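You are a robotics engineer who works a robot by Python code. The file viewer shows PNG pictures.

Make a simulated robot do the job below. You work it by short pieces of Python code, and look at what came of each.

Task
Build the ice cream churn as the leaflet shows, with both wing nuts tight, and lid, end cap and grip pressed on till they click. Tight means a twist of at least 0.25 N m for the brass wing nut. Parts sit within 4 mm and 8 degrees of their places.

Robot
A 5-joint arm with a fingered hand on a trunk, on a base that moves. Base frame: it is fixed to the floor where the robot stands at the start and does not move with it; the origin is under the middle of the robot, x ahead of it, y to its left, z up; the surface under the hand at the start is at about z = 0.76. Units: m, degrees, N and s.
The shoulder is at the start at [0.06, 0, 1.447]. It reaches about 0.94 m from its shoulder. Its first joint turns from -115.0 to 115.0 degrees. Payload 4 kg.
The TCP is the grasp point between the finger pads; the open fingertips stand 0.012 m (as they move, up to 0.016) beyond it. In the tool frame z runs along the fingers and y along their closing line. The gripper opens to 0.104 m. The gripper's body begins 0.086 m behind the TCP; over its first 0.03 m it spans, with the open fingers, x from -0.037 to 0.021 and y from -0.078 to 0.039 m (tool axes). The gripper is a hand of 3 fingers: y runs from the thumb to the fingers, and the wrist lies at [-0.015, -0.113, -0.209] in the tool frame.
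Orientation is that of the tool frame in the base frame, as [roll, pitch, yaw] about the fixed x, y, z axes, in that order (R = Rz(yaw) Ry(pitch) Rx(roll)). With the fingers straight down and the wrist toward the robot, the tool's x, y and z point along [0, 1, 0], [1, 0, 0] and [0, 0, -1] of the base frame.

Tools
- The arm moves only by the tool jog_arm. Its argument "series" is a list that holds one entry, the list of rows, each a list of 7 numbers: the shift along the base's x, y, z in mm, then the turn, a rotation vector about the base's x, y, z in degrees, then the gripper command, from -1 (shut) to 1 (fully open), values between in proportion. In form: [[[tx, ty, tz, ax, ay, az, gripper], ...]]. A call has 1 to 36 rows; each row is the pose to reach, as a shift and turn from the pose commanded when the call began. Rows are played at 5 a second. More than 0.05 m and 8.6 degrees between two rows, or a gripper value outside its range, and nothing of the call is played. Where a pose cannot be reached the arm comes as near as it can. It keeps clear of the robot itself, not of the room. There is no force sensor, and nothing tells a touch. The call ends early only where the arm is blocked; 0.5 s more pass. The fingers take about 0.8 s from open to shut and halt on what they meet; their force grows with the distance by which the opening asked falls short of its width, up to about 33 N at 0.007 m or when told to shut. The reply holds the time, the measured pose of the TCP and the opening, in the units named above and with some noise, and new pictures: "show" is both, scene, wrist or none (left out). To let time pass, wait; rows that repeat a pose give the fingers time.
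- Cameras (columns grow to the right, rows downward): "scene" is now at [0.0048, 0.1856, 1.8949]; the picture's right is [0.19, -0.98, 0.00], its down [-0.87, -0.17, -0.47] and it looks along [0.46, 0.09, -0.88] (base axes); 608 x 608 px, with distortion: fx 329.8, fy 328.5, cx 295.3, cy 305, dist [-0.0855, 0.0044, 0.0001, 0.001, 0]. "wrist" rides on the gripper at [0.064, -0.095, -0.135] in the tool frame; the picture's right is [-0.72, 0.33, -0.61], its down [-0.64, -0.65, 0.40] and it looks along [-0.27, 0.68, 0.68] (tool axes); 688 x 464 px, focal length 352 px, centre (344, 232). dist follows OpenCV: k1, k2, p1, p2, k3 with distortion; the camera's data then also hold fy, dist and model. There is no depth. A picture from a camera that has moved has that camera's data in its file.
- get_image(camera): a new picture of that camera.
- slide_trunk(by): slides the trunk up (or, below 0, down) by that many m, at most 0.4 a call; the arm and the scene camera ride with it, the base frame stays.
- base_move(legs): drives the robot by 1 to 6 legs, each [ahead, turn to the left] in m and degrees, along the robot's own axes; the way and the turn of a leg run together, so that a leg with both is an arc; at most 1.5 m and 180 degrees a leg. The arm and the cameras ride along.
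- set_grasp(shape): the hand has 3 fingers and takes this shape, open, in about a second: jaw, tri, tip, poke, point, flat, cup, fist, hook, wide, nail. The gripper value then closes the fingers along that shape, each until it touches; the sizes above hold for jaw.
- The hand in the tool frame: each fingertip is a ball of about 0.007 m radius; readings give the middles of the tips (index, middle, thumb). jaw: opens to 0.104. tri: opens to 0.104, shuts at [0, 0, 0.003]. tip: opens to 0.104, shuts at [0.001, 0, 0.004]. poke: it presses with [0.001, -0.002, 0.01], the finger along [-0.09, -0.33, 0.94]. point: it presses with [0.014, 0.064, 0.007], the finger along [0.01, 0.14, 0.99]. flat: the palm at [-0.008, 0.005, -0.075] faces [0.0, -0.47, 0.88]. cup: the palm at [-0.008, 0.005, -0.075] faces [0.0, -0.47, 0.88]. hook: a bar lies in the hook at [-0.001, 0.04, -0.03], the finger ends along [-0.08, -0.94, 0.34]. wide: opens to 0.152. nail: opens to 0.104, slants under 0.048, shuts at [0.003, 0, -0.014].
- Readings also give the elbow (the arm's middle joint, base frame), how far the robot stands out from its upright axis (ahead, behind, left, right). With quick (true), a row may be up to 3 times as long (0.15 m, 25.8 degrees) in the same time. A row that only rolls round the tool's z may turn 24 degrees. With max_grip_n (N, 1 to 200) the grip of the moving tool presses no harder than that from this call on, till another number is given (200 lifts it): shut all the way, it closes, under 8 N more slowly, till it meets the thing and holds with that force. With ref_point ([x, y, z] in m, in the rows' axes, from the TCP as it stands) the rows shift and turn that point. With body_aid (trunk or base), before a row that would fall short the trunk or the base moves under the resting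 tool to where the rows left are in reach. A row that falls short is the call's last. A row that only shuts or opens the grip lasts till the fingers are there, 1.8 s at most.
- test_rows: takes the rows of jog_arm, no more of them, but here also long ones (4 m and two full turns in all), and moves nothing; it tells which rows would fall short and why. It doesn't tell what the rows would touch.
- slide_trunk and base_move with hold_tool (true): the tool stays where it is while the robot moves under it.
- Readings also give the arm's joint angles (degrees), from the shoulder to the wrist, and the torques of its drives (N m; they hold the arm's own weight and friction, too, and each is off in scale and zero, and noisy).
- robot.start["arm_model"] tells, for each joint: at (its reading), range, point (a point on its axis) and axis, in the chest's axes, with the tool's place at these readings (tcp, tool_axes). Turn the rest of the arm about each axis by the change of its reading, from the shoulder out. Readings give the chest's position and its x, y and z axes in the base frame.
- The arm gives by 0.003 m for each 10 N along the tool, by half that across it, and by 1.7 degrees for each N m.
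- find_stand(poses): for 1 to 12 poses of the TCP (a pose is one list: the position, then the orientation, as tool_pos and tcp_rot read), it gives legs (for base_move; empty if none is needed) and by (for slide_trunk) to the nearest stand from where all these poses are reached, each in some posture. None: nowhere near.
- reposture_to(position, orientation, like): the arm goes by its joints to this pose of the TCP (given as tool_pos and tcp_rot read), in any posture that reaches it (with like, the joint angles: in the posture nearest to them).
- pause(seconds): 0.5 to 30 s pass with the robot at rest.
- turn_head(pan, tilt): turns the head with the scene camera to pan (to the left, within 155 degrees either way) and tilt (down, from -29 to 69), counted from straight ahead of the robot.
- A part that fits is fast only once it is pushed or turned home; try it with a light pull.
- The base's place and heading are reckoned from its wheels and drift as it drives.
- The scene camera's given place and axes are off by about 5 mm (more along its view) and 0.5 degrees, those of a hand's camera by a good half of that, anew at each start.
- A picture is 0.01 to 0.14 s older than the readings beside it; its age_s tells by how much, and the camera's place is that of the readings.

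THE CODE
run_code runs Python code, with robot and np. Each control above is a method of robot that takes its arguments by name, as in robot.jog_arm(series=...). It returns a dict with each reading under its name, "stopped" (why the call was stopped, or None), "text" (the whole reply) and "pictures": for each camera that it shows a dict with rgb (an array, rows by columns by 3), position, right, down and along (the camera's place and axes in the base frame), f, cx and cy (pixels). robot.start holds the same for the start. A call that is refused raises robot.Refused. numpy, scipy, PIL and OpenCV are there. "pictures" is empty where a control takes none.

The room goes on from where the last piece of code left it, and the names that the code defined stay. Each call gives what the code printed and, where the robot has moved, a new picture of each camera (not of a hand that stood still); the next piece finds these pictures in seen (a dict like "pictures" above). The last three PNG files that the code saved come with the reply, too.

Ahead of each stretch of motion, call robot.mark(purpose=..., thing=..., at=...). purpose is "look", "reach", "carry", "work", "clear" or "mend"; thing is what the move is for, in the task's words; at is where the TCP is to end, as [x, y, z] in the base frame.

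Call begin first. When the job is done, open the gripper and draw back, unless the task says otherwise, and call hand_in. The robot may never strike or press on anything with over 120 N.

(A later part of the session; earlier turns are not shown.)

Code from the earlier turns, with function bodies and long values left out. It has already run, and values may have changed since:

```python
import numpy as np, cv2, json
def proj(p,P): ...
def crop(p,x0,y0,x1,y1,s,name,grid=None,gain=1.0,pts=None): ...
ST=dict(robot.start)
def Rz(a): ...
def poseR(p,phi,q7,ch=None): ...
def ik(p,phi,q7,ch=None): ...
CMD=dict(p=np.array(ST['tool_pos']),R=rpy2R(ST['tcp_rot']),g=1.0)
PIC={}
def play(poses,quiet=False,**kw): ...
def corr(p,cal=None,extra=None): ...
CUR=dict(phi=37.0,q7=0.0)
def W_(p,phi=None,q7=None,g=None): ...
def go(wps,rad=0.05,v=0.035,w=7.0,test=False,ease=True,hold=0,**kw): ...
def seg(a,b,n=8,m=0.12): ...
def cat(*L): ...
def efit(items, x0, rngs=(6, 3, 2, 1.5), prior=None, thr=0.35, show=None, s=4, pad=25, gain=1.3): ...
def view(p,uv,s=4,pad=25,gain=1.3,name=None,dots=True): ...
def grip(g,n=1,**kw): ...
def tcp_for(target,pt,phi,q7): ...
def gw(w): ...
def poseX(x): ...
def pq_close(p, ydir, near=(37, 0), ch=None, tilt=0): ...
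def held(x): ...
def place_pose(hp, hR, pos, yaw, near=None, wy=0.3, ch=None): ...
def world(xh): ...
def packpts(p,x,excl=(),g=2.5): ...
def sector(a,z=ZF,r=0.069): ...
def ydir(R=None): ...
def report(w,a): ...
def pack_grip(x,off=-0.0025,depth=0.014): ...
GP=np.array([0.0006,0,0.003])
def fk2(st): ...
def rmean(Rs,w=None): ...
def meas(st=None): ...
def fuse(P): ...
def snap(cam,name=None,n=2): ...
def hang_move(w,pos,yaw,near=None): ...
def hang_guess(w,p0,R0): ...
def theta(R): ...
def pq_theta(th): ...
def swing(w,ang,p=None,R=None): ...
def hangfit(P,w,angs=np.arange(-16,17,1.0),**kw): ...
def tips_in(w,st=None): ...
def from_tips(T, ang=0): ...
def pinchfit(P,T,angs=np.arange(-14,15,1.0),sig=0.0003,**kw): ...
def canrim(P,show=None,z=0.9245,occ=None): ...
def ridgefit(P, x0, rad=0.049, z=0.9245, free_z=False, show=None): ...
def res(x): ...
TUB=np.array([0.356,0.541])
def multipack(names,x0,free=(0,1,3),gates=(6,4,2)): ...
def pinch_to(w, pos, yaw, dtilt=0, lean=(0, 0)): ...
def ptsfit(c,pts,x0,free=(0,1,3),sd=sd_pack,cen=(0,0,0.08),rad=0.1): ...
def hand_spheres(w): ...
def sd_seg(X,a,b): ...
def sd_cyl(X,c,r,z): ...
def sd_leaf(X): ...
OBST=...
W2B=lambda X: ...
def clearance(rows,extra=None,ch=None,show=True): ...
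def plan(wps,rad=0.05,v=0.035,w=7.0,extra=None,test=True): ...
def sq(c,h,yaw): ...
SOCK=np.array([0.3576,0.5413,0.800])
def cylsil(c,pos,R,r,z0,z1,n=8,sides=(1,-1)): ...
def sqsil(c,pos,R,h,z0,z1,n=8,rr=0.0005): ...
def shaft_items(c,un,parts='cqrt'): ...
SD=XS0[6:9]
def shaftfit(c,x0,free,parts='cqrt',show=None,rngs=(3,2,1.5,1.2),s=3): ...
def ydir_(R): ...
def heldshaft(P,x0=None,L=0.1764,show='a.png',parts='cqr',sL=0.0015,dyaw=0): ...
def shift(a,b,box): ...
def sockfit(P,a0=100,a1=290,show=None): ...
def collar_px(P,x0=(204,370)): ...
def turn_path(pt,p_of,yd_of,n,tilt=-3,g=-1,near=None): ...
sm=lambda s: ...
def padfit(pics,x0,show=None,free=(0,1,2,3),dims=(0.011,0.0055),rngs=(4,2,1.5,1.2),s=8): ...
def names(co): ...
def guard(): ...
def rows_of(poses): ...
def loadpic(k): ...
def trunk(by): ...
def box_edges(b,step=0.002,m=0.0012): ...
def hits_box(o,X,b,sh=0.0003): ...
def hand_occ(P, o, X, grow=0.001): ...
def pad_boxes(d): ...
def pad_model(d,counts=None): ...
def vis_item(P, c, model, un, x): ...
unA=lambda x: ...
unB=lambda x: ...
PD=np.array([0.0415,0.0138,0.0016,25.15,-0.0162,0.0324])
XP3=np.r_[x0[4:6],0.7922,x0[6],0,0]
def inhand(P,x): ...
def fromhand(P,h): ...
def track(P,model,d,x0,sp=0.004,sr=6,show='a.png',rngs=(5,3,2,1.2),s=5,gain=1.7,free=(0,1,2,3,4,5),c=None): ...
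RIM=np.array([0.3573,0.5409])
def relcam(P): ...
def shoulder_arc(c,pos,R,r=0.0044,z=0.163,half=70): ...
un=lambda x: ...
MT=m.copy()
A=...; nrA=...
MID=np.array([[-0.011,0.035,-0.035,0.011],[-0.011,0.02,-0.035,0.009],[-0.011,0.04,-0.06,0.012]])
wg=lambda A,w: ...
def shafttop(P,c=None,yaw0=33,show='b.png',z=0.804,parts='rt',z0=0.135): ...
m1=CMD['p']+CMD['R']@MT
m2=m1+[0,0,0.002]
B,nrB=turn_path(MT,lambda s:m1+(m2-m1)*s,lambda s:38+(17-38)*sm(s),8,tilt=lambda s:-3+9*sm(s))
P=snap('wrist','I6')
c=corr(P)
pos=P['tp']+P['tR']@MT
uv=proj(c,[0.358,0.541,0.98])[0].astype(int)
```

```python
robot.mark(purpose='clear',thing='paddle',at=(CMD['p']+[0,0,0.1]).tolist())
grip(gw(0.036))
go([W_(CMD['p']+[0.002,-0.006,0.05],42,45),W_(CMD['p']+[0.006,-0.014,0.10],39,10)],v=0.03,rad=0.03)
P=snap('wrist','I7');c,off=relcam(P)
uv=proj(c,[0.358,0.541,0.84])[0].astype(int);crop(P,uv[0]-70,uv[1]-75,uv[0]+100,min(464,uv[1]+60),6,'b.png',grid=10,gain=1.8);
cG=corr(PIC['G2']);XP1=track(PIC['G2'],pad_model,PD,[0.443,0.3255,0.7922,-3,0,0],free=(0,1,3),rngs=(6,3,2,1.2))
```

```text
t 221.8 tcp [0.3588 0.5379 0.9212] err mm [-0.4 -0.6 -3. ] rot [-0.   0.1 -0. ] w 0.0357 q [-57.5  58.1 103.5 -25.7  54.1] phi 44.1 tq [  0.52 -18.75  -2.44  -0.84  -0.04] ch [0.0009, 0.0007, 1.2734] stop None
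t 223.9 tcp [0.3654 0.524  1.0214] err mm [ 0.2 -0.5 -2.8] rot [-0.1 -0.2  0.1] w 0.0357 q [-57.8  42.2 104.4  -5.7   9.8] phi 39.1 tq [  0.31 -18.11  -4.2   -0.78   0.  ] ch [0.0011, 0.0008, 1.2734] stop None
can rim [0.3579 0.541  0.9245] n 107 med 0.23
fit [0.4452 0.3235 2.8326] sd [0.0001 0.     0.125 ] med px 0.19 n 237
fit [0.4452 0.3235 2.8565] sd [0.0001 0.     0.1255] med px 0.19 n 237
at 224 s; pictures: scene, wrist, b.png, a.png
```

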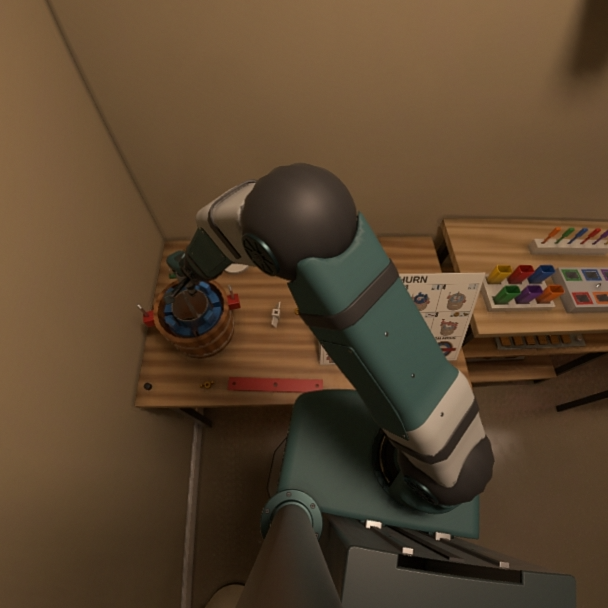

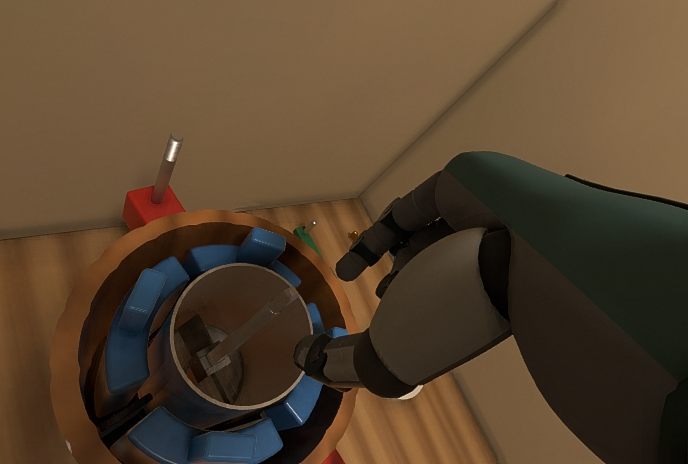

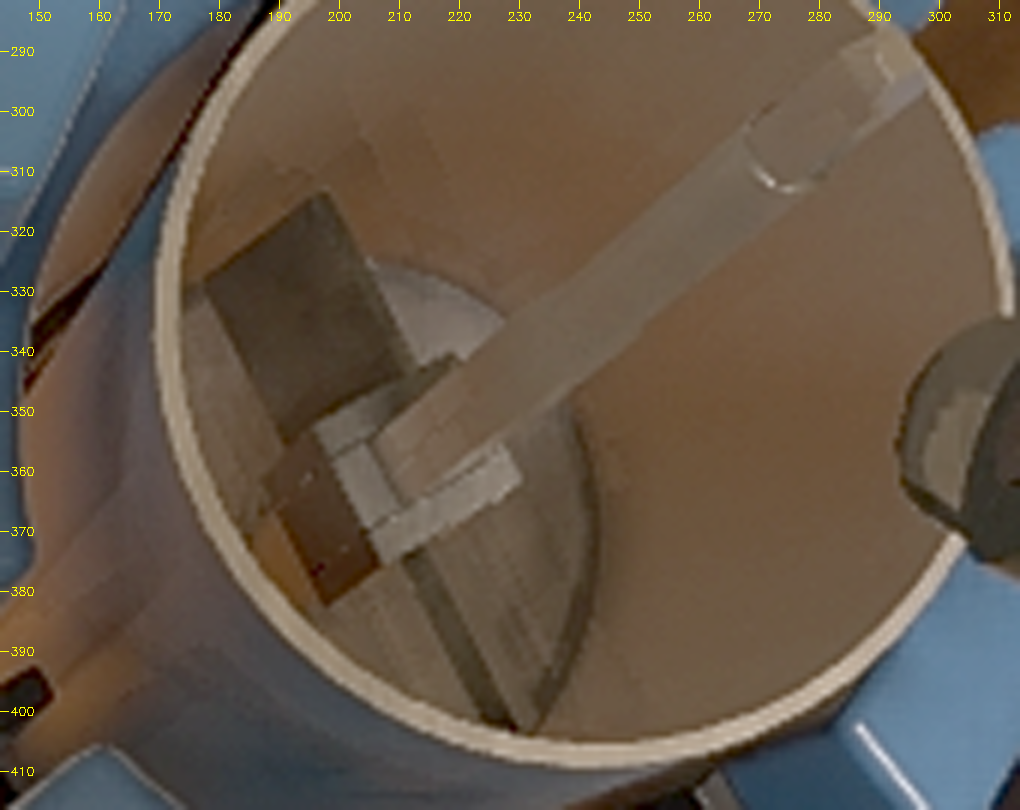

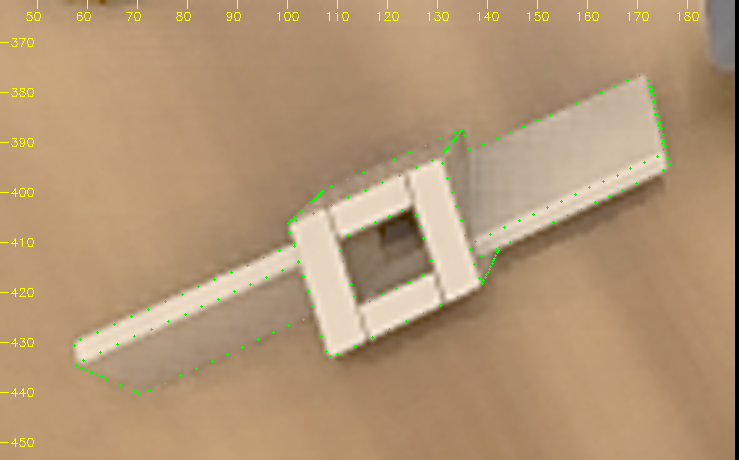

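```python
P=PIC['I7'];c,off=relcam(P)
x=track(P,pad_model,PD,np.r_[SOCK[:2],0.8365,112,0,0],c=c,free=(0,1,2,3),sp=0.001,show='a.png',gain=2)
xs=shafttop(P,c,yaw0=24,z0=0.118);print('top',np.r_[SOCK[:2],xs[3]]+poseX([0,0,0,*xs[:3]])[1][:,2]*0.187)
hub1=XP1[:3]+[0,0,-0.008]
for yd,t in((87,5),(85,5),(85,8),(87,8)):
    a=pq_close(hub1,yd,near=(50,-60),tilt=t);pg=tcp_for(hub1,GP,*a);R=poseR(pg,*a)[0]
    b=clearance([(pg,R,gw(0.036))],show=False);print(yd,t,a,np.round(ik(pg,*a)),R.T@[0,0,-1],{k:round(v[0]*1e3) for k,v in b.items() if v[0]<0.06})
```

```text
can rim [0.3579 0.541  0.9245] n 107 med 0.23
fit [  0.3582   0.5423   0.8375 111.0156] sd [0.0002 0.0001 0.0007 0.1235] med px 0.14 n 226
fit [  0.3581   0.5423   0.8375 111.0302] sd [0.0002 0.0001 0.0007 0.1236] med px 0.14 n 226
fit [21.1312 -0.004   0.0058  0.8045] sd [2.3993 0.0026 0.0041 0.0013] med px 0.21 n 38
top [0.3587 0.542  0.9915]
87 5 [ 49.9257 -60.582 ] [-43.  76. 110. -56. -61.] [0.6665 0.0872 0.7404] {'table': 14, 'leaflet': 49, 'stud R': 40, 'P1': -4}
85 5 [ 47.6683 -57.4092] [-43.  75. 109. -52. -57.] [0.6228 0.0872 0.7775] {'table': 14, 'leaflet': 50, 'stud R': 37, 'P1': -4}
85 8 [ 43.2866 -56.9299] [-43.  73. 109. -45. -57.] [0.5745 0.1392 0.8066] {'table': 13, 'leaflet': 54, 'tub': 58, 'stud R': 32, 'P1': -4}
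87 8 [ 45.3439 -60.0408] [-43.  74. 109. -48. -60.] [0.6162 0.1392 0.7752] {'table': 13, 'leaflet': 53, 'tub': 59, 'stud R': 35, 'P1': -4}
at 224 s; pictures: a.png, b.png
```

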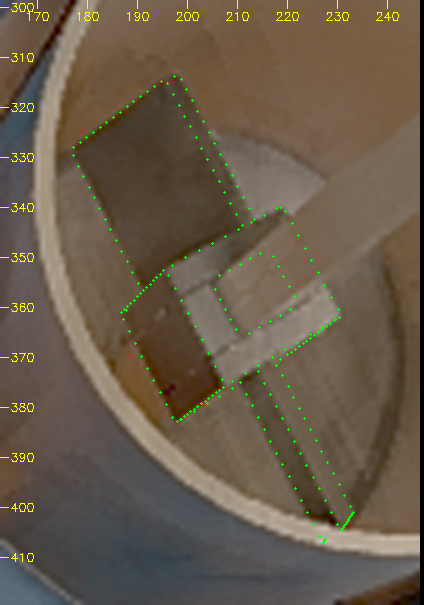

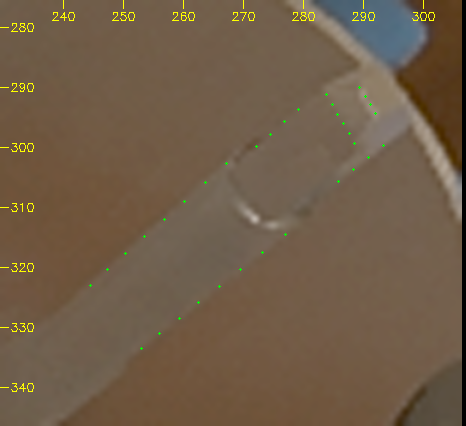

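```python
ph,q7=pq_close(hub1,86,near=(50,-60),tilt=6);pg=tcp_for(hub1,GP,ph,q7);pa=pg+[0,0,0.03]
OBST.pop('P1',None)
wps=[W_(np.array([0.43,0.42,1.035]),41,-20),W_(np.array([0.452,0.33,0.95]),ph,q7),W_(pa)]
rows=plan(wps,rad=0.07,v=0.04,w=8)
```

```text
{'table': (44, 11, 0), 'leaflet': (58, 11, 20), 'stud R': (30, 10, 6), 'shaft': (33, 0, 0)}
12 rows; every row is in reach
at 224 s; pictures: scene, wrist
```

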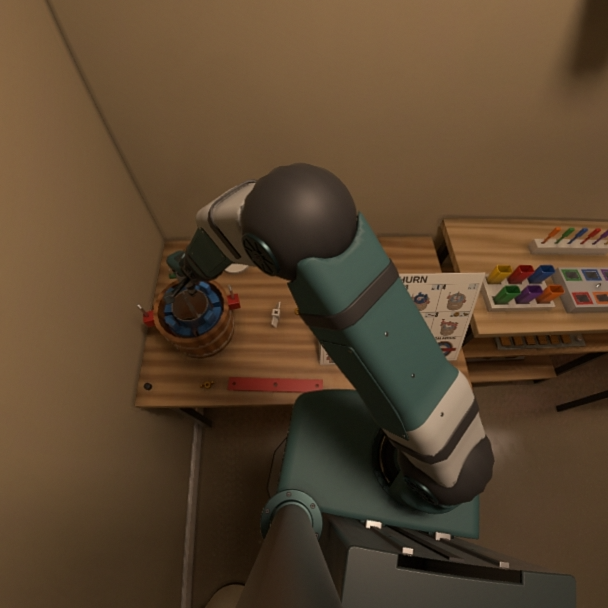

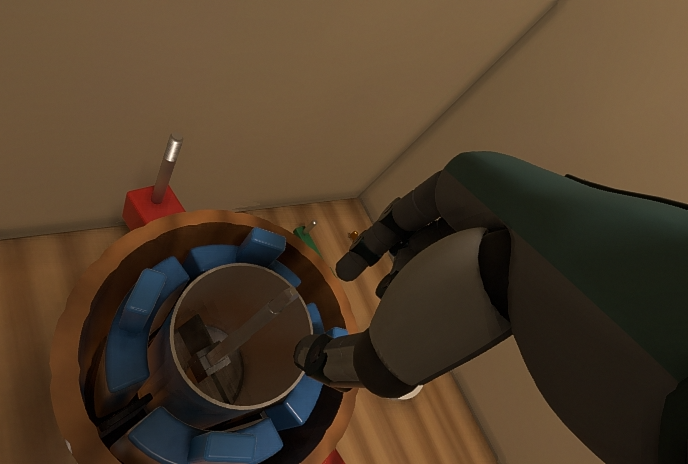

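```python
robot.mark(purpose='reach',thing='paddle',at=pg.tolist())
go(wps,rad=0.07,v=0.04,w=8)
P=snap('wrist','J1');c=corr(P);print(ST['fingertips'])
x=track(P,pad_model,PD,XP1,free=(0,1,2,3),sp=0.0015,sr=2)
```

```text
t 226.7 tcp [0.444  0.3227 0.8134] err mm [ 0.2 -1.2 -3.5] rot [-0.1  0.  -0.1] w 0.0357 q [-42.6  70.3 113.  -50.5 -58.9] phi 47.2 tq [  0.74 -16.85  -0.1   -0.79  -0.05] ch [0.0009, 0.0006, 1.2734] stop None
[[-0.0004, 0.0254, 0.004], [-0.0089, -0.0035, -0.0477], [-0.0002, -0.0261, 0.0031]]
fit [0.4447 0.3239 0.7926 2.5742] sd [0.0002 0.0001 0.0002 0.1005] med px 0.16 n 203
fit [0.4448 0.3239 0.7926 2.5516] sd [0.0002 0.0001 0.0002 0.0995] med px 0.15 n 205
at 227 s; pictures: scene, wrist, a.png
```

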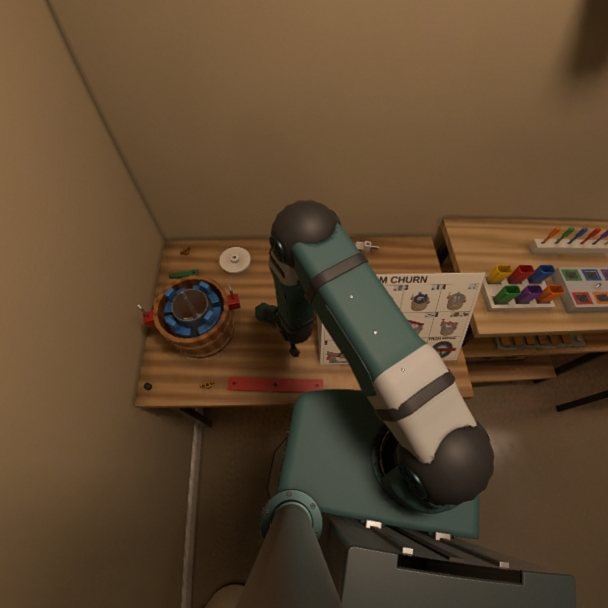

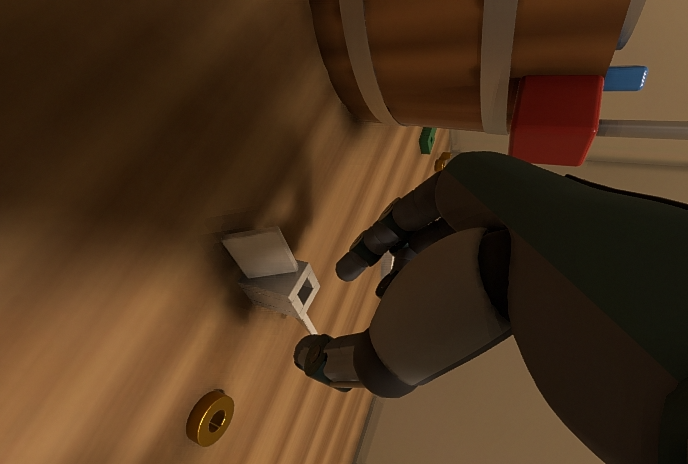

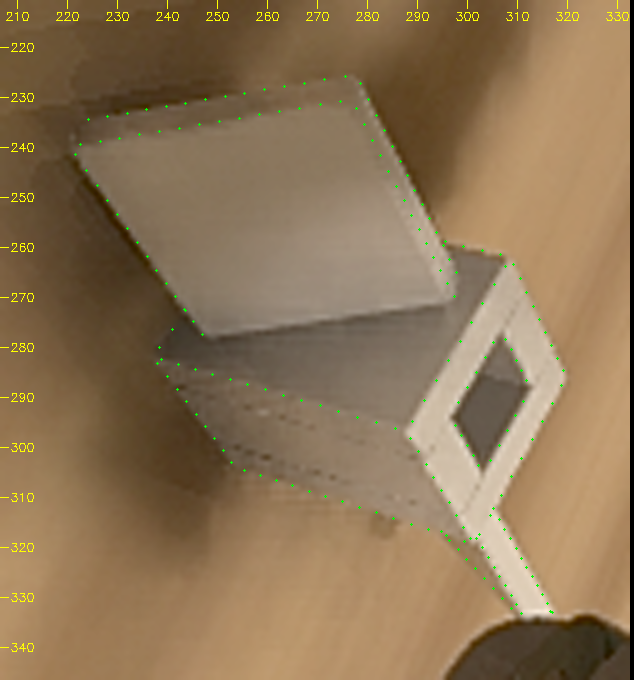

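```python
GP2=np.array([0,0.0005,0.0035])
hub1=x[:3]+[0,0,-0.009];pg=tcp_for(hub1,GP2,ph,q7);d=pg-P['tp'];print(d)
go([CMD['p']+d],v=0.02)
grip(-1,max_grip_n=6);print(ST['fingertips'])
P=snap('wrist','J2');c=corr(P)
xg=track(P,pad_model,PD,x,sp=0.002,sr=4);HP=inhand(P,xg);print(HP[0],P['tR'].T@(xg[:3]-[0,0,0.009]-P['tp']))
```

```text
[-0.0013  0.0015 -0.0269]
t 227.5 tcp [0.4427 0.3238 0.7869] err mm [ 0.2 -1.6 -3.2] rot [-0.   0.2 -0.3] w 0.0357 q [-42.8  74.7 109.5 -51.3 -58.7] phi 47.1 tq [ -0.12 -17.58   0.46  -0.89   0.02] ch [0.0009, 0.0007, 1.2734] stop None
t 229.0 tcp [0.4423 0.3242 0.7869] err mm [-0.2 -1.2 -3.1] rot [-0.1  0.1 -0.2] w 0.0161 q [-42.9  74.7 109.5 -51.3 -58.7] phi 47.1 tq [  0.45 -17.31   0.06  -0.83   0.01] ch [0.001, 0.0007, 1.2734] stop None
[[-0.0001, 0.0129, 0.0044], [-0.0093, -0.0025, -0.0514], [0.0008, -0.0184, 0.0037]]
fit [ 0.4445  0.3216  0.7927  1.3553 -0.028   0.0106] sd [0.0003 0.0002 0.0002 0.2063 0.0053 0.004 ] med px 0.15 n 138
fit [ 0.4445  0.3216  0.7927  1.3175 -0.0263  0.0103] sd [0.0003 0.0002 0.0002 0.2085 0.0053 0.0041] med px 0.16 n 135
[-0.0054 -0.0032 -0.0026] [ 0.0002 -0.0022  0.0044]
at 229 s; pictures: scene, wrist, a.png
```

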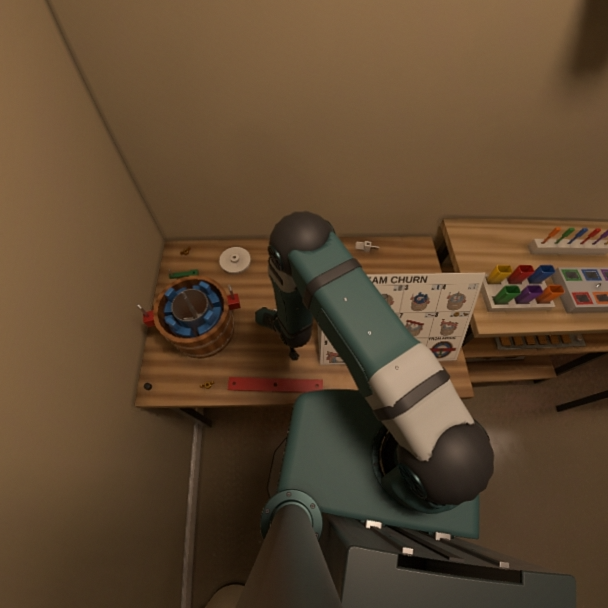

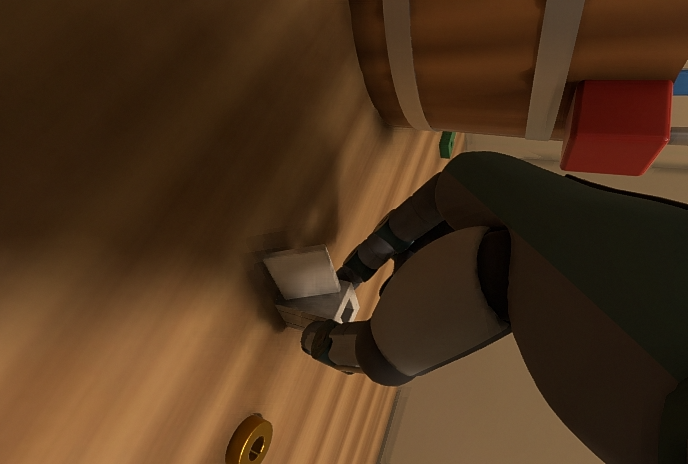

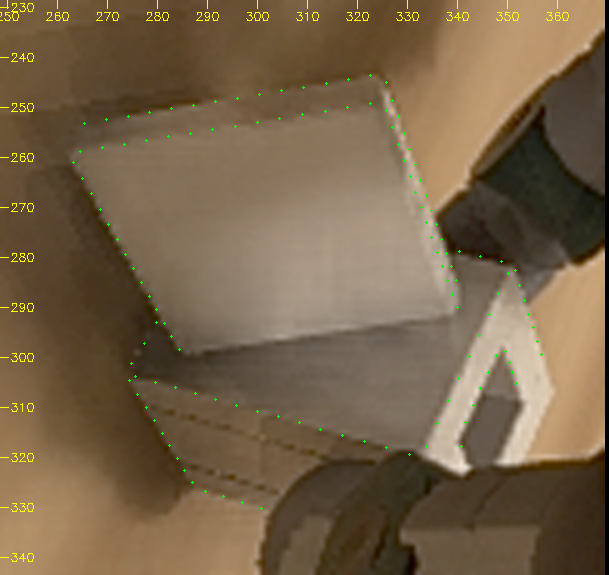

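```python
STOP=np.array([0.3587,0.542,0.9915])
bot=HP[0]+HP[1]@[0,0,-0.0324]
p1=tcp_for(STOP+[0,0,0.014],bot,ph,q7);print(p1)
wps=[CMD['p']+[0.004,-0.002,0.15],np.array([0.435,0.36,1.05]),np.r_[p1[:2]+[0.012,-0.03],p1[2]+0.016],p1]
ex=np.array([[*(HP[0]+HP[1]@[a,0,-0.016]),0.018] for a in(-0.03,0,0.03)])
rows=plan(wps,rad=0.05,v=0.04,extra=ex)
robot.mark(purpose='carry',thing='paddle',at=[0.3576,0.5413,0.93])
go(wps,rad=0.05,v=0.04)
P=snap('wrist','J3');c=corr(P);print(ST['fingertips'])
xp=track(P,pad_model,PD,fromhand(P,HP));ridgefit(P,TUB)
crop(P,190,250,320,350,8,'b.png',grid=10,gain=1.7,pts=proj(c,[STOP,STOP-[0,0,0.024]]));
```

```text
[0.3554 0.5446 1.0322]
{'table': (17, 0, 29), 'leaflet': (56, 0, 20), 'tub': (59, 0, 7), 'stud R': (32, 0, 7), 'shaft': (8, 12, 28)}
13 rows; every row is in reach
t 232.1 tcp [0.3543 0.5443 1.0276] err mm [-1.1 -0.2 -4.5] rot [ 0.   0.1 -0.2] w 0.0161 q [-63.6  42.3 107.7 -17.3 -58.6] phi 47.3 tq [ -0.14 -17.43  -3.62  -0.89   0.06] ch [0.0009, 0.0006, 1.2734] stop None
[[-0.0001, 0.0129, 0.0044], [-0.0091, -0.0037, -0.0588], [0.0, -0.0183, 0.0027]]
fit [ 0.3578  0.5425  1.0331 21.4774 -0.0251 -0.0023] sd [0.0002 0.0003 0.0002 0.2043 0.0061 0.0041] med px 0.14 n 135
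fit [ 0.3578  0.5426  1.0331 21.5044 -0.0281 -0.0028] sd [0.0002 0.0003 0.0002 0.2059 0.0062 0.0042] med px 0.16 n 136
can rim [0.3576 0.5397 0.9245] n 118 med 0.27
at 232 s; pictures: scene, wrist, a.png, b.png
```

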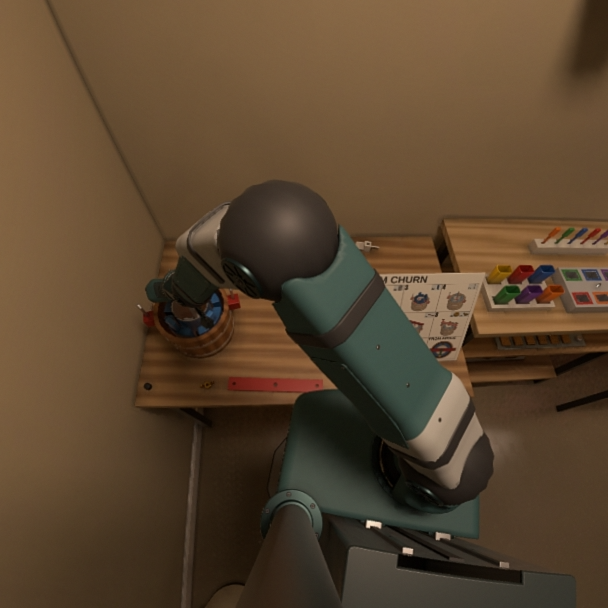

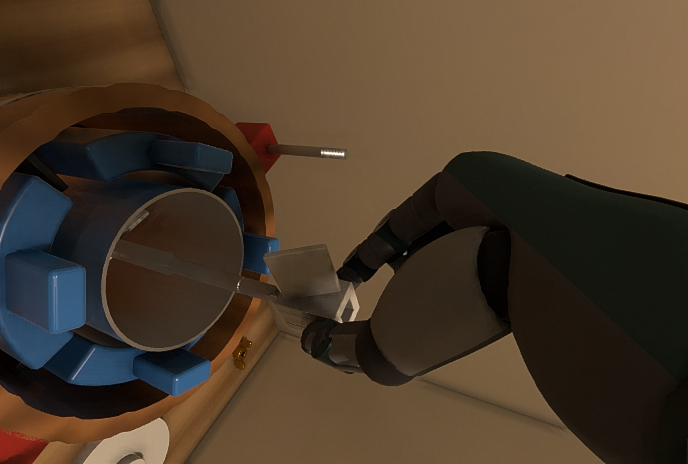

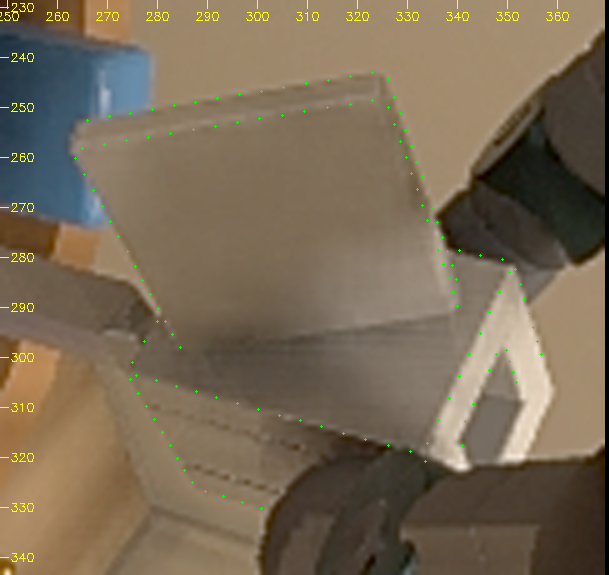

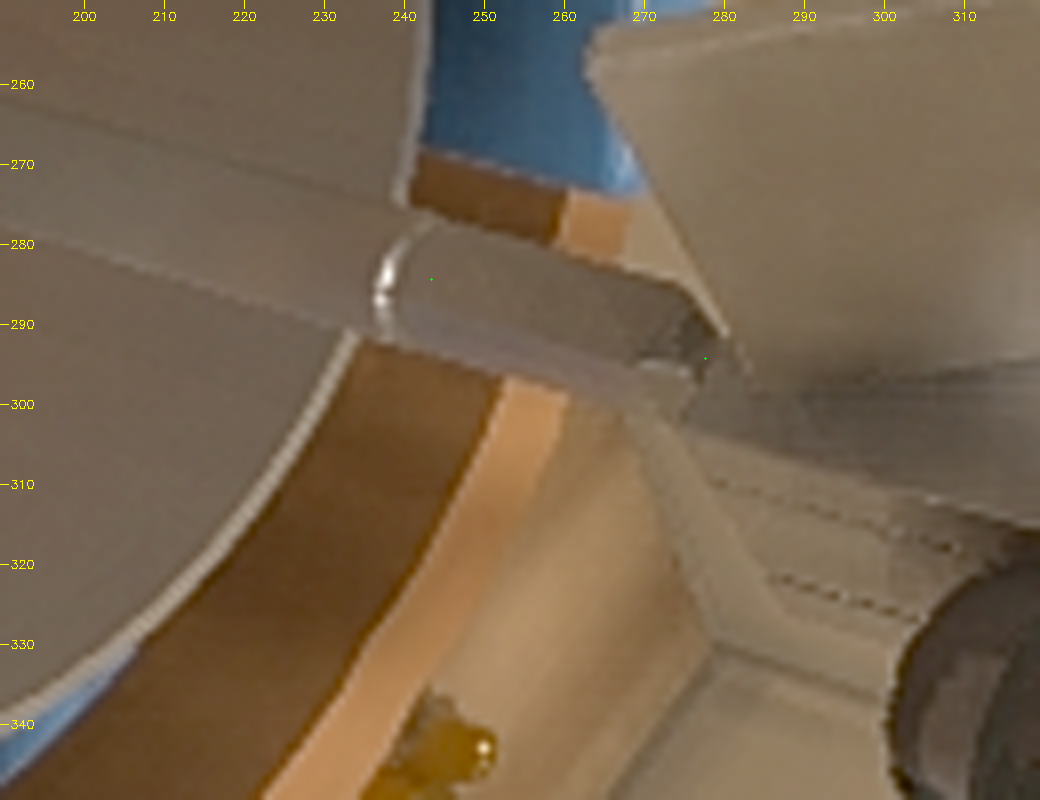

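```python
rf=ridgefit(P,TUB,free_z=True);off=rf-np.r_[RIM,0.9245];print(off)
un=lambda x:(*poseX([*(SOCK[:2]+off[:2]),0.8045+off[2],x[0],x[1],x[2]]),SD)
it=shaft_items(c,un,'rt')
x=efit(it,[22,-0.004,0.006],rngs=(3,2,1.2),thr=0.15,prior=lambda x:[(x[0]-22)/6,(x[1]+0.004)/0.008,(x[2]-0.006)/0.008],show='a.png',s=6)
pos,R,_=un(x);top=pos+R[:,2]*0.187;shd=pos+R[:,2]*0.163;print('top',top,'shoulder',shd)
pp,Rp=poseX(xp);b=pp-Rp[:,2]*0.0324;print('hub bottom',b,'top',pp,'view',np.degrees(np.arctan2(*(c['position']-pp)[[1,0]])))
print(proj(c,shoulder_arc(c,pos,R)[0])[3:7])
```

```text
can rim [0.3581 0.5402 0.9235] n 118 med 0.19
[ 0.0008 -0.0007 -0.001 ]
fit [20.6819 -0.0047  0.0022] sd [3.1984 0.004  0.0037] med px 0.22 n 31
top [0.3588 0.5415 0.9905] shoulder [0.3587 0.5414 0.9665]
hub bottom [0.3579 0.5417 1.0007] top [0.3578 0.5426 1.0331] view -131.43110949827167
[[238.1281 280.0291]
 [237.0294 281.8663]
 [236.2484 283.9169]
 [235.8471 286.0227]]
at 232 s; pictures: a.png
```

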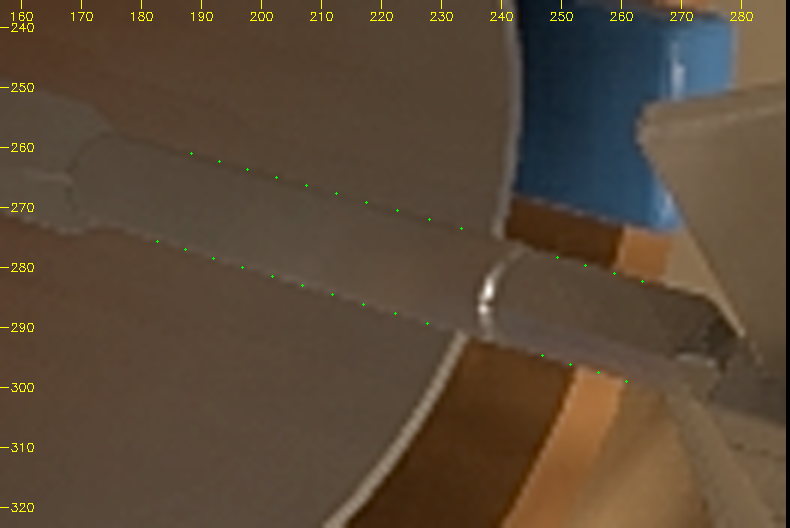

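```python
def steps(Lp,g=-1,**kw):
    return play([(p,poseR(p,CUR['phi'],CUR['q7'])[0],g) for p in Lp],**kw)
q0_=CMD['p'].copy();d=np.array([0.001,0.0001,0])
steps([q0_+d+[0,0,-z] for z in(0.003,0.009,0.017,0.024,0.029)])
def hubcheck(name,yaw0=22,z0=0.115,z1=0.145):
    P=snap('wrist',name);c=corr(P);xp=track(P,pad_model,PD,fromhand(P,HP),show=None);rf=ridgefit(P,TUB);off=rf-np.r_[RIM,0.9245]
    un=lambda x:(*poseX([*(SOCK[:2]+off[:2]),0.8045,yaw0,x[0],x[1]]),SD)
    x=efit([(c,lambda x:cylsil(c,*un(x)[:2],SD[1],z0,z1,10))],[-0.004,0.006],rngs=(3,2,1.2),thr=0.15,prior=lambda x:[(x[0]+0.004)/0.006,(x[1]-0.006)/0.006])
    pos,R,_=un(x);pp,Rp=poseX(xp);b=pp-Rp[:,2]*0.0324;s=pos+R[:,2]*(b[2]-pos[2]);print('hub bottom',b,'shaft there',s,'diff mm',np.round((s-b)*1e3,1),'slip',np.round((inhand(P,xp)[0]-HP[0])*1e3,1))
    it=vis_item(P,c,pad_model,lambda x:(*poseX(x),PD),xp);view(c,np.vstack([proj(c,it[1](xp)[0]),proj(c,cylsil(c,pos,R,SD[1],z0,z1,10)[0])]),6,12,1.7,'a.png')
    return P,xp,s-b
P,xp,dd=hubcheck('J4')
```

```text
t 233.6 tcp [0.3564 0.5441 1.0014] err mm [ 0.  -0.6 -1.8] rot [ 0.1  0.  -0.2] w 0.016 q [-63.5  46.2 106.5 -20.1 -58.7] phi 47.4 tq [  0.01 -18.51  -3.05  -0.89   0.04] ch [0.0009, 0.0007, 1.2734] stop None
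fit [ 0.3596  0.5431  1.0068 21.715  -0.035  -0.0047] sd [0.0002 0.0003 0.0002 0.2177 0.0059 0.0042] med px 0.18 n 135
fit [ 0.3596  0.5431  1.0068 21.74   -0.0365 -0.0046] sd [0.0002 0.0003 0.0002 0.2182 0.006  0.0043] med px 0.18 n 136
can rim [0.3583 0.5398 0.9245] n 109 med 0.15
fit [-0.0041  0.0047] sd [0.0025 0.0023] med px 0.23 n 22
hub bottom [0.3598 0.5419 0.9744] shaft there [0.3594 0.5409 0.9744] diff mm [-0.4 -1.  -0. ] slip [-0.   0.3  0. ]
at 234 s; pictures: scene, wrist, a.png
```

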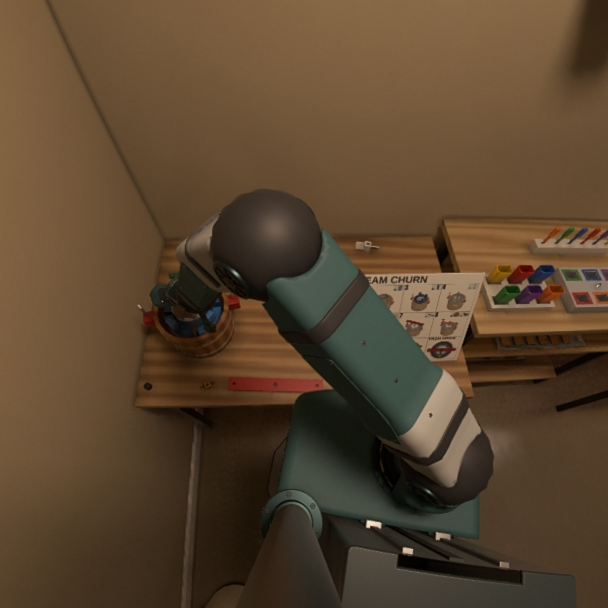

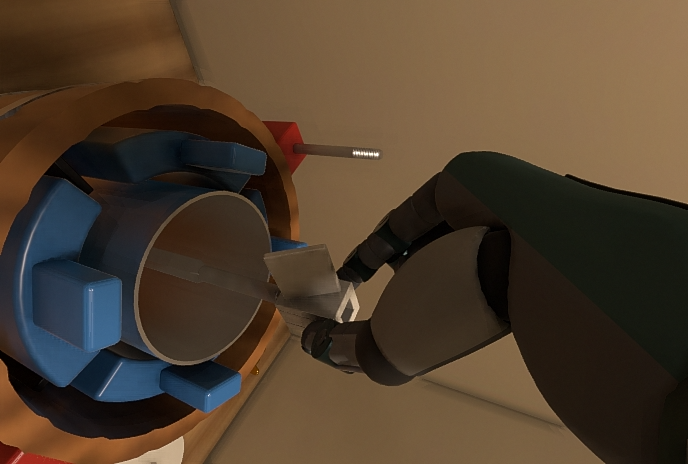

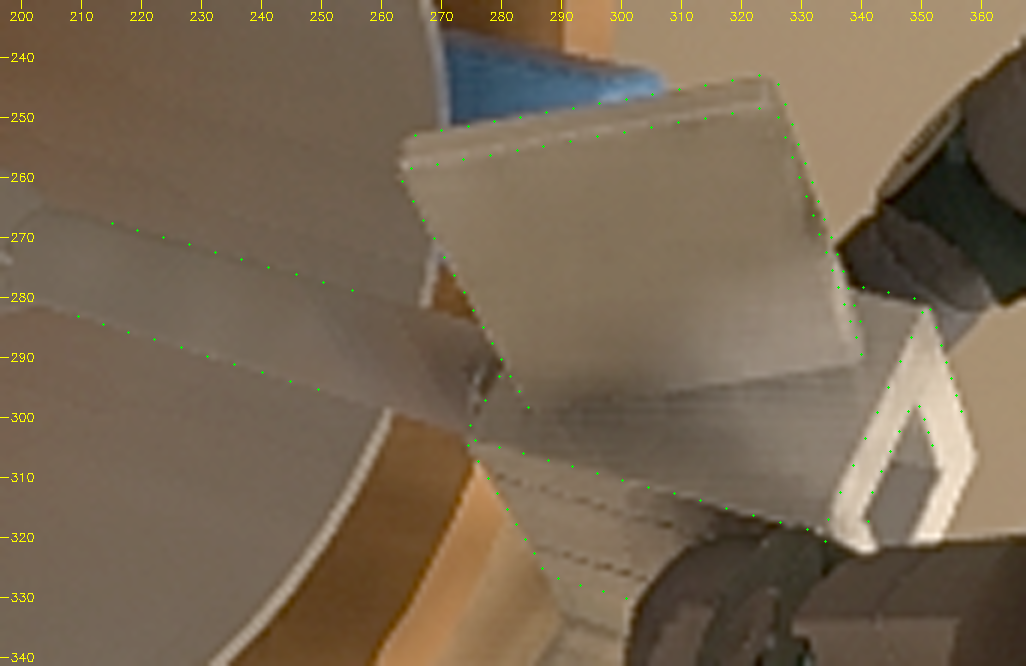

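```python
q0_=CMD['p'].copy();d=np.array([-0.0003,-0.0007,0]);d2=np.array([-0.0012,-0.0008,0])
Lp=[q0_+d+[0,0,-z] for z in(0.002,0.005,0.008,0.012,0.018)]+[q0_+d+(d2-d)*min(1,i/3)+[0,0,-z] for i,z in enumerate((0.028,0.040,0.052,0.060,0.066,0.071))]
clearance([(p,poseR(p,ph,q7)[0],gw(0.036)) for p in Lp],MID[1:])
steps(Lp)
P=snap('wrist','J5');c=corr(P);print(ST['fingertips'])
xp=track(P,pad_model,PD,fromhand(P,HP),rngs=(7,4,2,1.2));print('slip',np.round((inhand(P,xp)[0]-HP[0])*1e3,1))
```

```text
{'tub': (57, 10, 2), 'stud L': (56, 10, 28), 'shaft': (7, 8, 8), 'can': (11, 10, 1), 'tabs': (15, 10, 2)}
t 236.2 tcp [0.3555 0.5437 0.9296] err mm [ 0.3 -0.1 -2.6] rot [ 0.2  0.1 -0.2] w 0.0158 q [-63.6  56.4 102.6 -26.4 -58.6] phi 47.4 tq [  0.29 -18.73  -3.02  -0.9    0.03] ch [0.0009, 0.0007, 1.2734] stop None
[[-0.0001, 0.0129, 0.0044], [-0.0089, -0.0022, -0.0595], [-0.001, -0.0183, 0.0036]]
fit [ 0.3586  0.543   0.9355 22.244  -0.0635  0.0104] sd [0.0003 0.0003 0.0002 0.2507 0.0063 0.0034] med px 0.16 n 125
fit [ 0.3587  0.543   0.9355 22.2269 -0.0643  0.0102] sd [0.0003 0.0003 0.0002 0.2537 0.0064 0.0034] med px 0.15 n 122
slip [-0.7  0.7  0.2]
at 236 s; pictures: scene, wrist, a.png
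```

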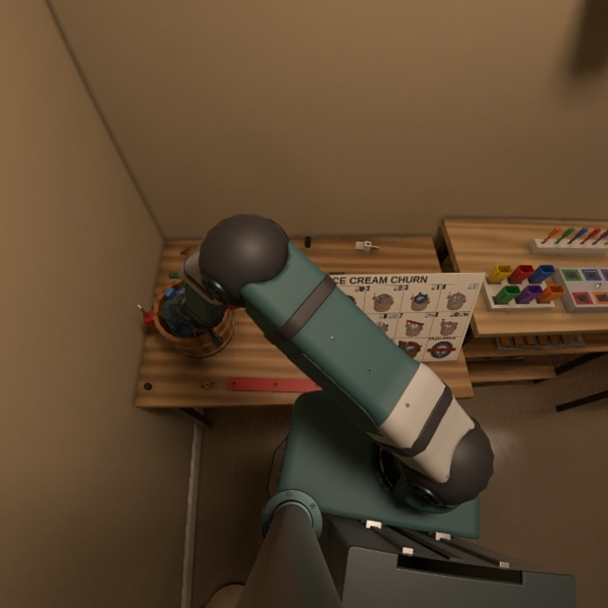

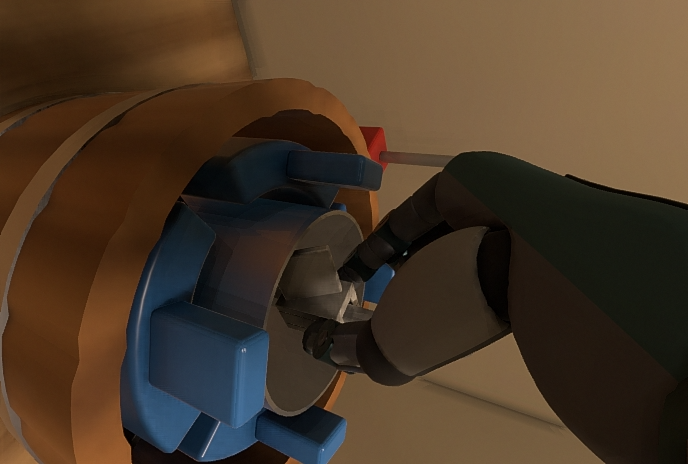

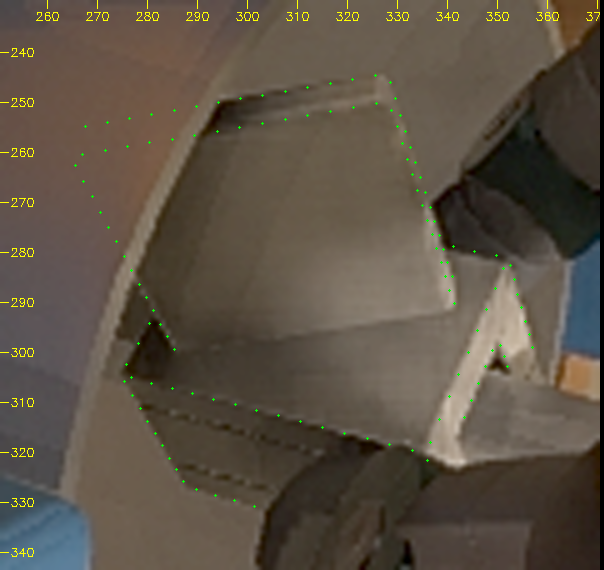

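```python
robot.mark(purpose='clear',thing='paddle',at=(CMD['p']+[0,0,0.1]).tolist())
grip(gw(0.036))
wps=[W_(CMD['p']+[0,-0.004,0.05],46,-52),W_(np.array([0.3654,0.524,1.024]),40,-5)]
plan(wps,v=0.03,rad=0.03,w=8,test=False)
go(wps,v=0.03,rad=0.03,w=8)
P=snap('wrist','J6');c,off=relcam(P)
x=track(P,pad_model,PD,np.r_[SOCK[:2],0.8695,22,0,0],c=c,free=(0,1,2,3),sp=0.001,show='a.png',gain=2)
xs=shafttop(P,c,yaw0=22,z0=0.118);STOP=np.r_[SOCK[:2],xs[3]]+poseX([0,0,0,*xs[:3]])[1][:,2]*0.187;print('top',STOP)
```

```text
t 237.4 tcp [0.3554 0.5436 0.9296] err mm [ 0.2 -0.2 -2.6] rot [ 0.2  0.  -0.1] w 0.0343 q [-63.6  56.4 102.6 -26.4 -58.6] phi 47.4 tq [  0.2  -18.7   -2.8   -0.8    0.01] ch [0.0009, 0.0007, 1.2734] stop None
{'stud L': (59, 0, 3), 'shaft': (5, 3, 0), 'can': (18, 0, 0), 'tabs': (24, 0, 2)}
t 239.6 tcp [0.3644 0.5237 1.0208] err mm [-1.  -0.3 -3.2] rot [ 0.1  0.1 -0.2] w 0.0343 q [-58.7  42.  104.7  -6.8  -4.8] phi 40.1 tq [  0.63 -17.5   -3.76  -0.87  -0.03] ch [0.0009, 0.0007, 1.2734] stop None
can rim [0.3574 0.5405 0.9245] n 114 med 0.03
fit [ 0.3581  0.5421  0.8704 21.0607] sd [0.0004 0.0003 0.001  0.1607] med px 0.31 n 188
fit [ 0.3584  0.5423  0.8698 21.1259] sd [0.0003 0.0002 0.0008 0.1623] med px 0.31 n 187
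fit [21.0165 -0.0056  0.0093  0.8048] sd [2.3667 0.0049 0.007  0.0019] med px 0.16 n 38
top [0.3593 0.5423 0.9918]
at 240 s; pictures: scene, wrist, a.png, b.png
```

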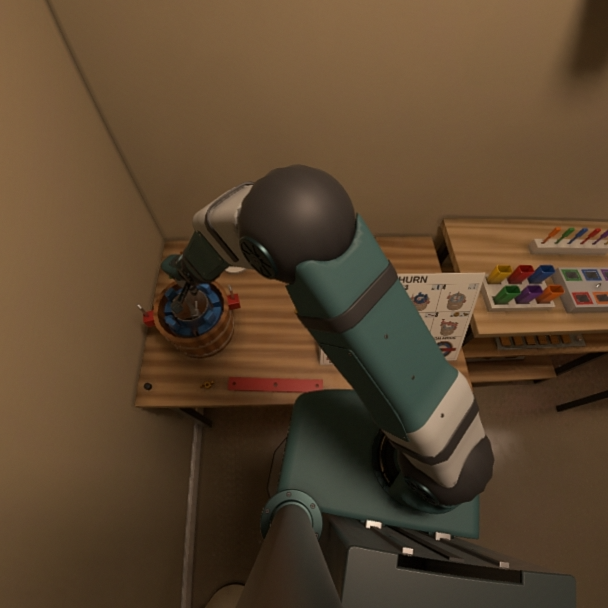

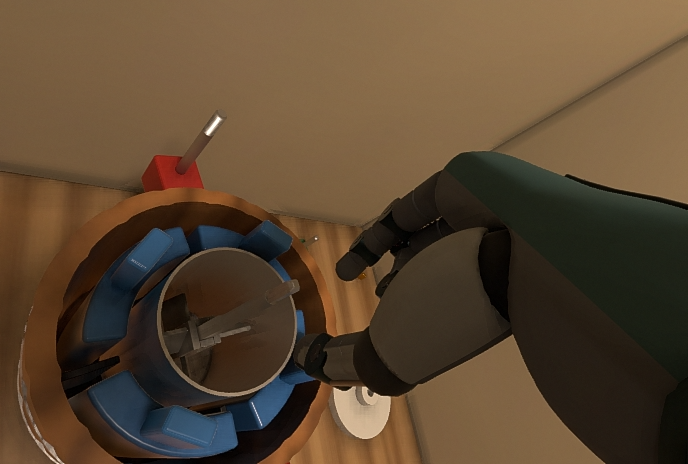

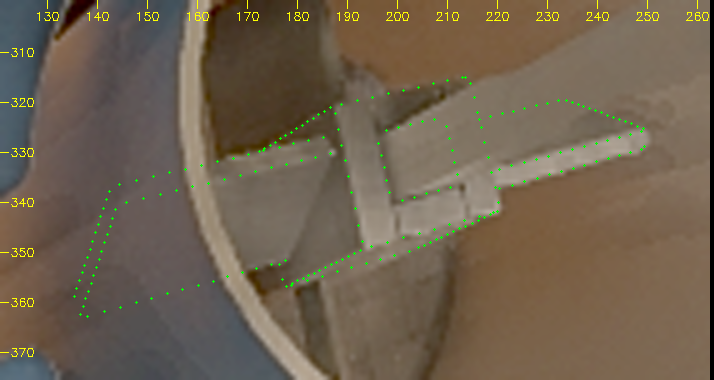

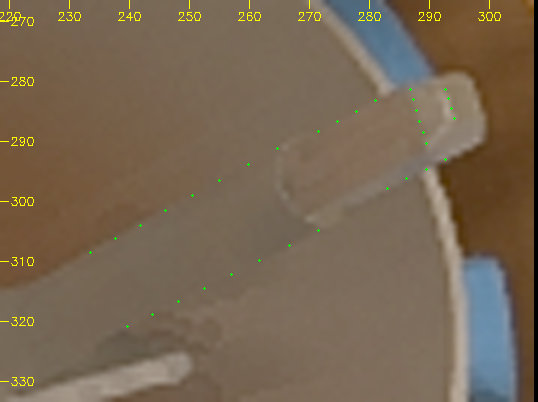

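```python
hub3=XP3[:3]+[0,0,-0.008]
ph,q7=pq_close(hub3,6,tilt=-3);pg=tcp_for(hub3,GP2,ph,q7);pa=pg+[0,0,0.03]
wps=[W_(np.array([0.55,0.40,1.04])),W_(np.array([0.74,0.13,0.97]),ph,q7),W_(pa+[0,0.002,0.04]),W_(pa)]
rows=plan(wps,rad=0.08,v=0.042)
```

```text
{'back wall': (23, 17, 3), 'table': (45, 18, 8), 'leaflet': (46, 18, 28), 'stud R': (45, 2, 8), 'shaft': (34, 0, 0)}
19 rows; every row is in reach
at 240 s; pictures: scene, wrist
```

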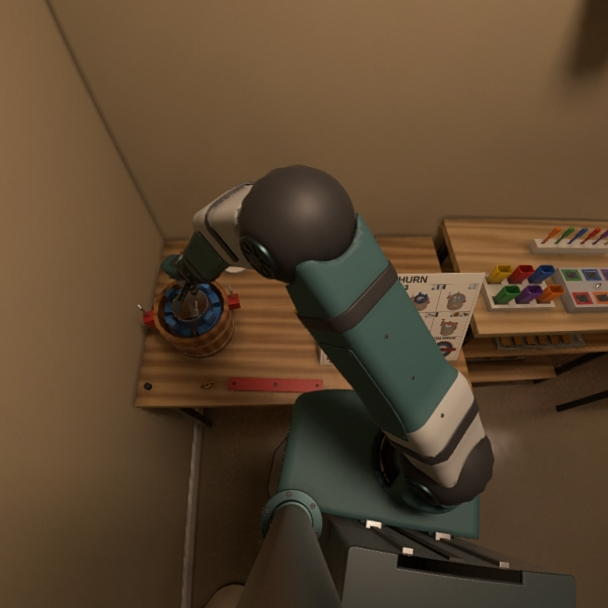

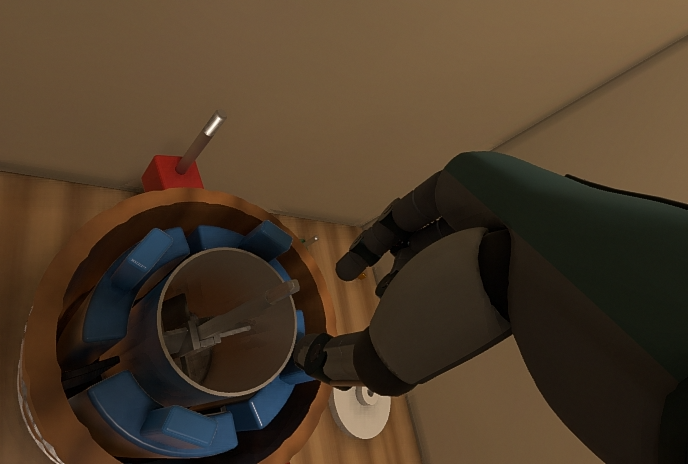

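```python
robot.mark(purpose='reach',thing='paddle',at=pg.tolist())
go(wps,rad=0.08,v=0.042)
P=snap('wrist','K1');x=track(P,pad_model,PD,XP3,free=(0,1,2,3),sp=0.0015,sr=2,show='b.png')
assert np.linalg.norm(x[:3]-XP3[:3])<0.004
pg=tcp_for(x[:3]+[0,0,-0.008],GP2,ph,q7);d=pg-P['tp'];print(d)
go([CMD['p']+d],v=0.02)
grip(-1,max_grip_n=6);print(ST['fingertips'])
P=snap('wrist','K2');c=corr(P)
xg=track(P,pad_model,PD,x,sp=0.002,sr=4);HP=inhand(P,xg);print(HP[0])
```

```text
t 243.9 tcp [0.7717 0.0627 0.816 ] err mm [ 0.6 -1.4 -1.6] rot [-0.  -0.1 -0. ] w 0.0343 q [-3.9 83.3 58.7 -2.1 -2.6] phi 40.1 tq [  0.52 -22.82  -4.58  -0.75   0.02] ch [0.001, 0.0004, 1.2734] stop None
fit [ 0.7724  0.0656  0.793  91.4446] sd [0.0002 0.0001 0.0003 0.1514] med px 0.15 n 160
fit [ 0.7724  0.0656  0.7929 91.4493] sd [0.0002 0.0001 0.0003 0.1488] med px 0.15 n 163
[ 0.0001  0.003  -0.0278]
t 244.8 tcp [0.771  0.066  0.7888] err mm [-0.2 -1.1 -1. ] rot [ 0.1 -0.1 -0.2] w 0.0343 q [-4.2 88.1 53.7 -1.9 -2.4] phi 40.1 tq [  0.73 -21.74  -4.27  -0.83  -0.01] ch [0.0009, 0.0006, 1.2734] stop None
t 245.9 tcp [0.7712 0.0651 0.7885] err mm [-0.  -2.  -1.3] rot [ 0.1 -0.1 -0.2] w 0.017 q [-4.1 88.1 53.7 -1.9 -2.4] phi 40.1 tq [  0.32 -22.25  -4.75  -0.78   0.  ] ch [0.0011, 0.0005, 1.2734] stop None
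[[0.0004, 0.0122, 0.0047], [-0.009, -0.0028, -0.0494], [0.0004, -0.0194, 0.0035]]
fit [ 0.7713  0.0642  0.789  88.8335 -0.0477 -0.0703] sd [0.0004 0.0001 0.0004 0.3823 0.0063 0.0076] med px 0.38 n 141
fit [ 0.7712  0.0642  0.789  88.6736 -0.0498 -0.0722] sd [0.0004 0.0001 0.0004 0.3884 0.0063 0.0076] med px 0.38 n 138
[-0.001   0.0004 -0.0007]
at 246 s; pictures: scene, wrist, b.png, a.png
```

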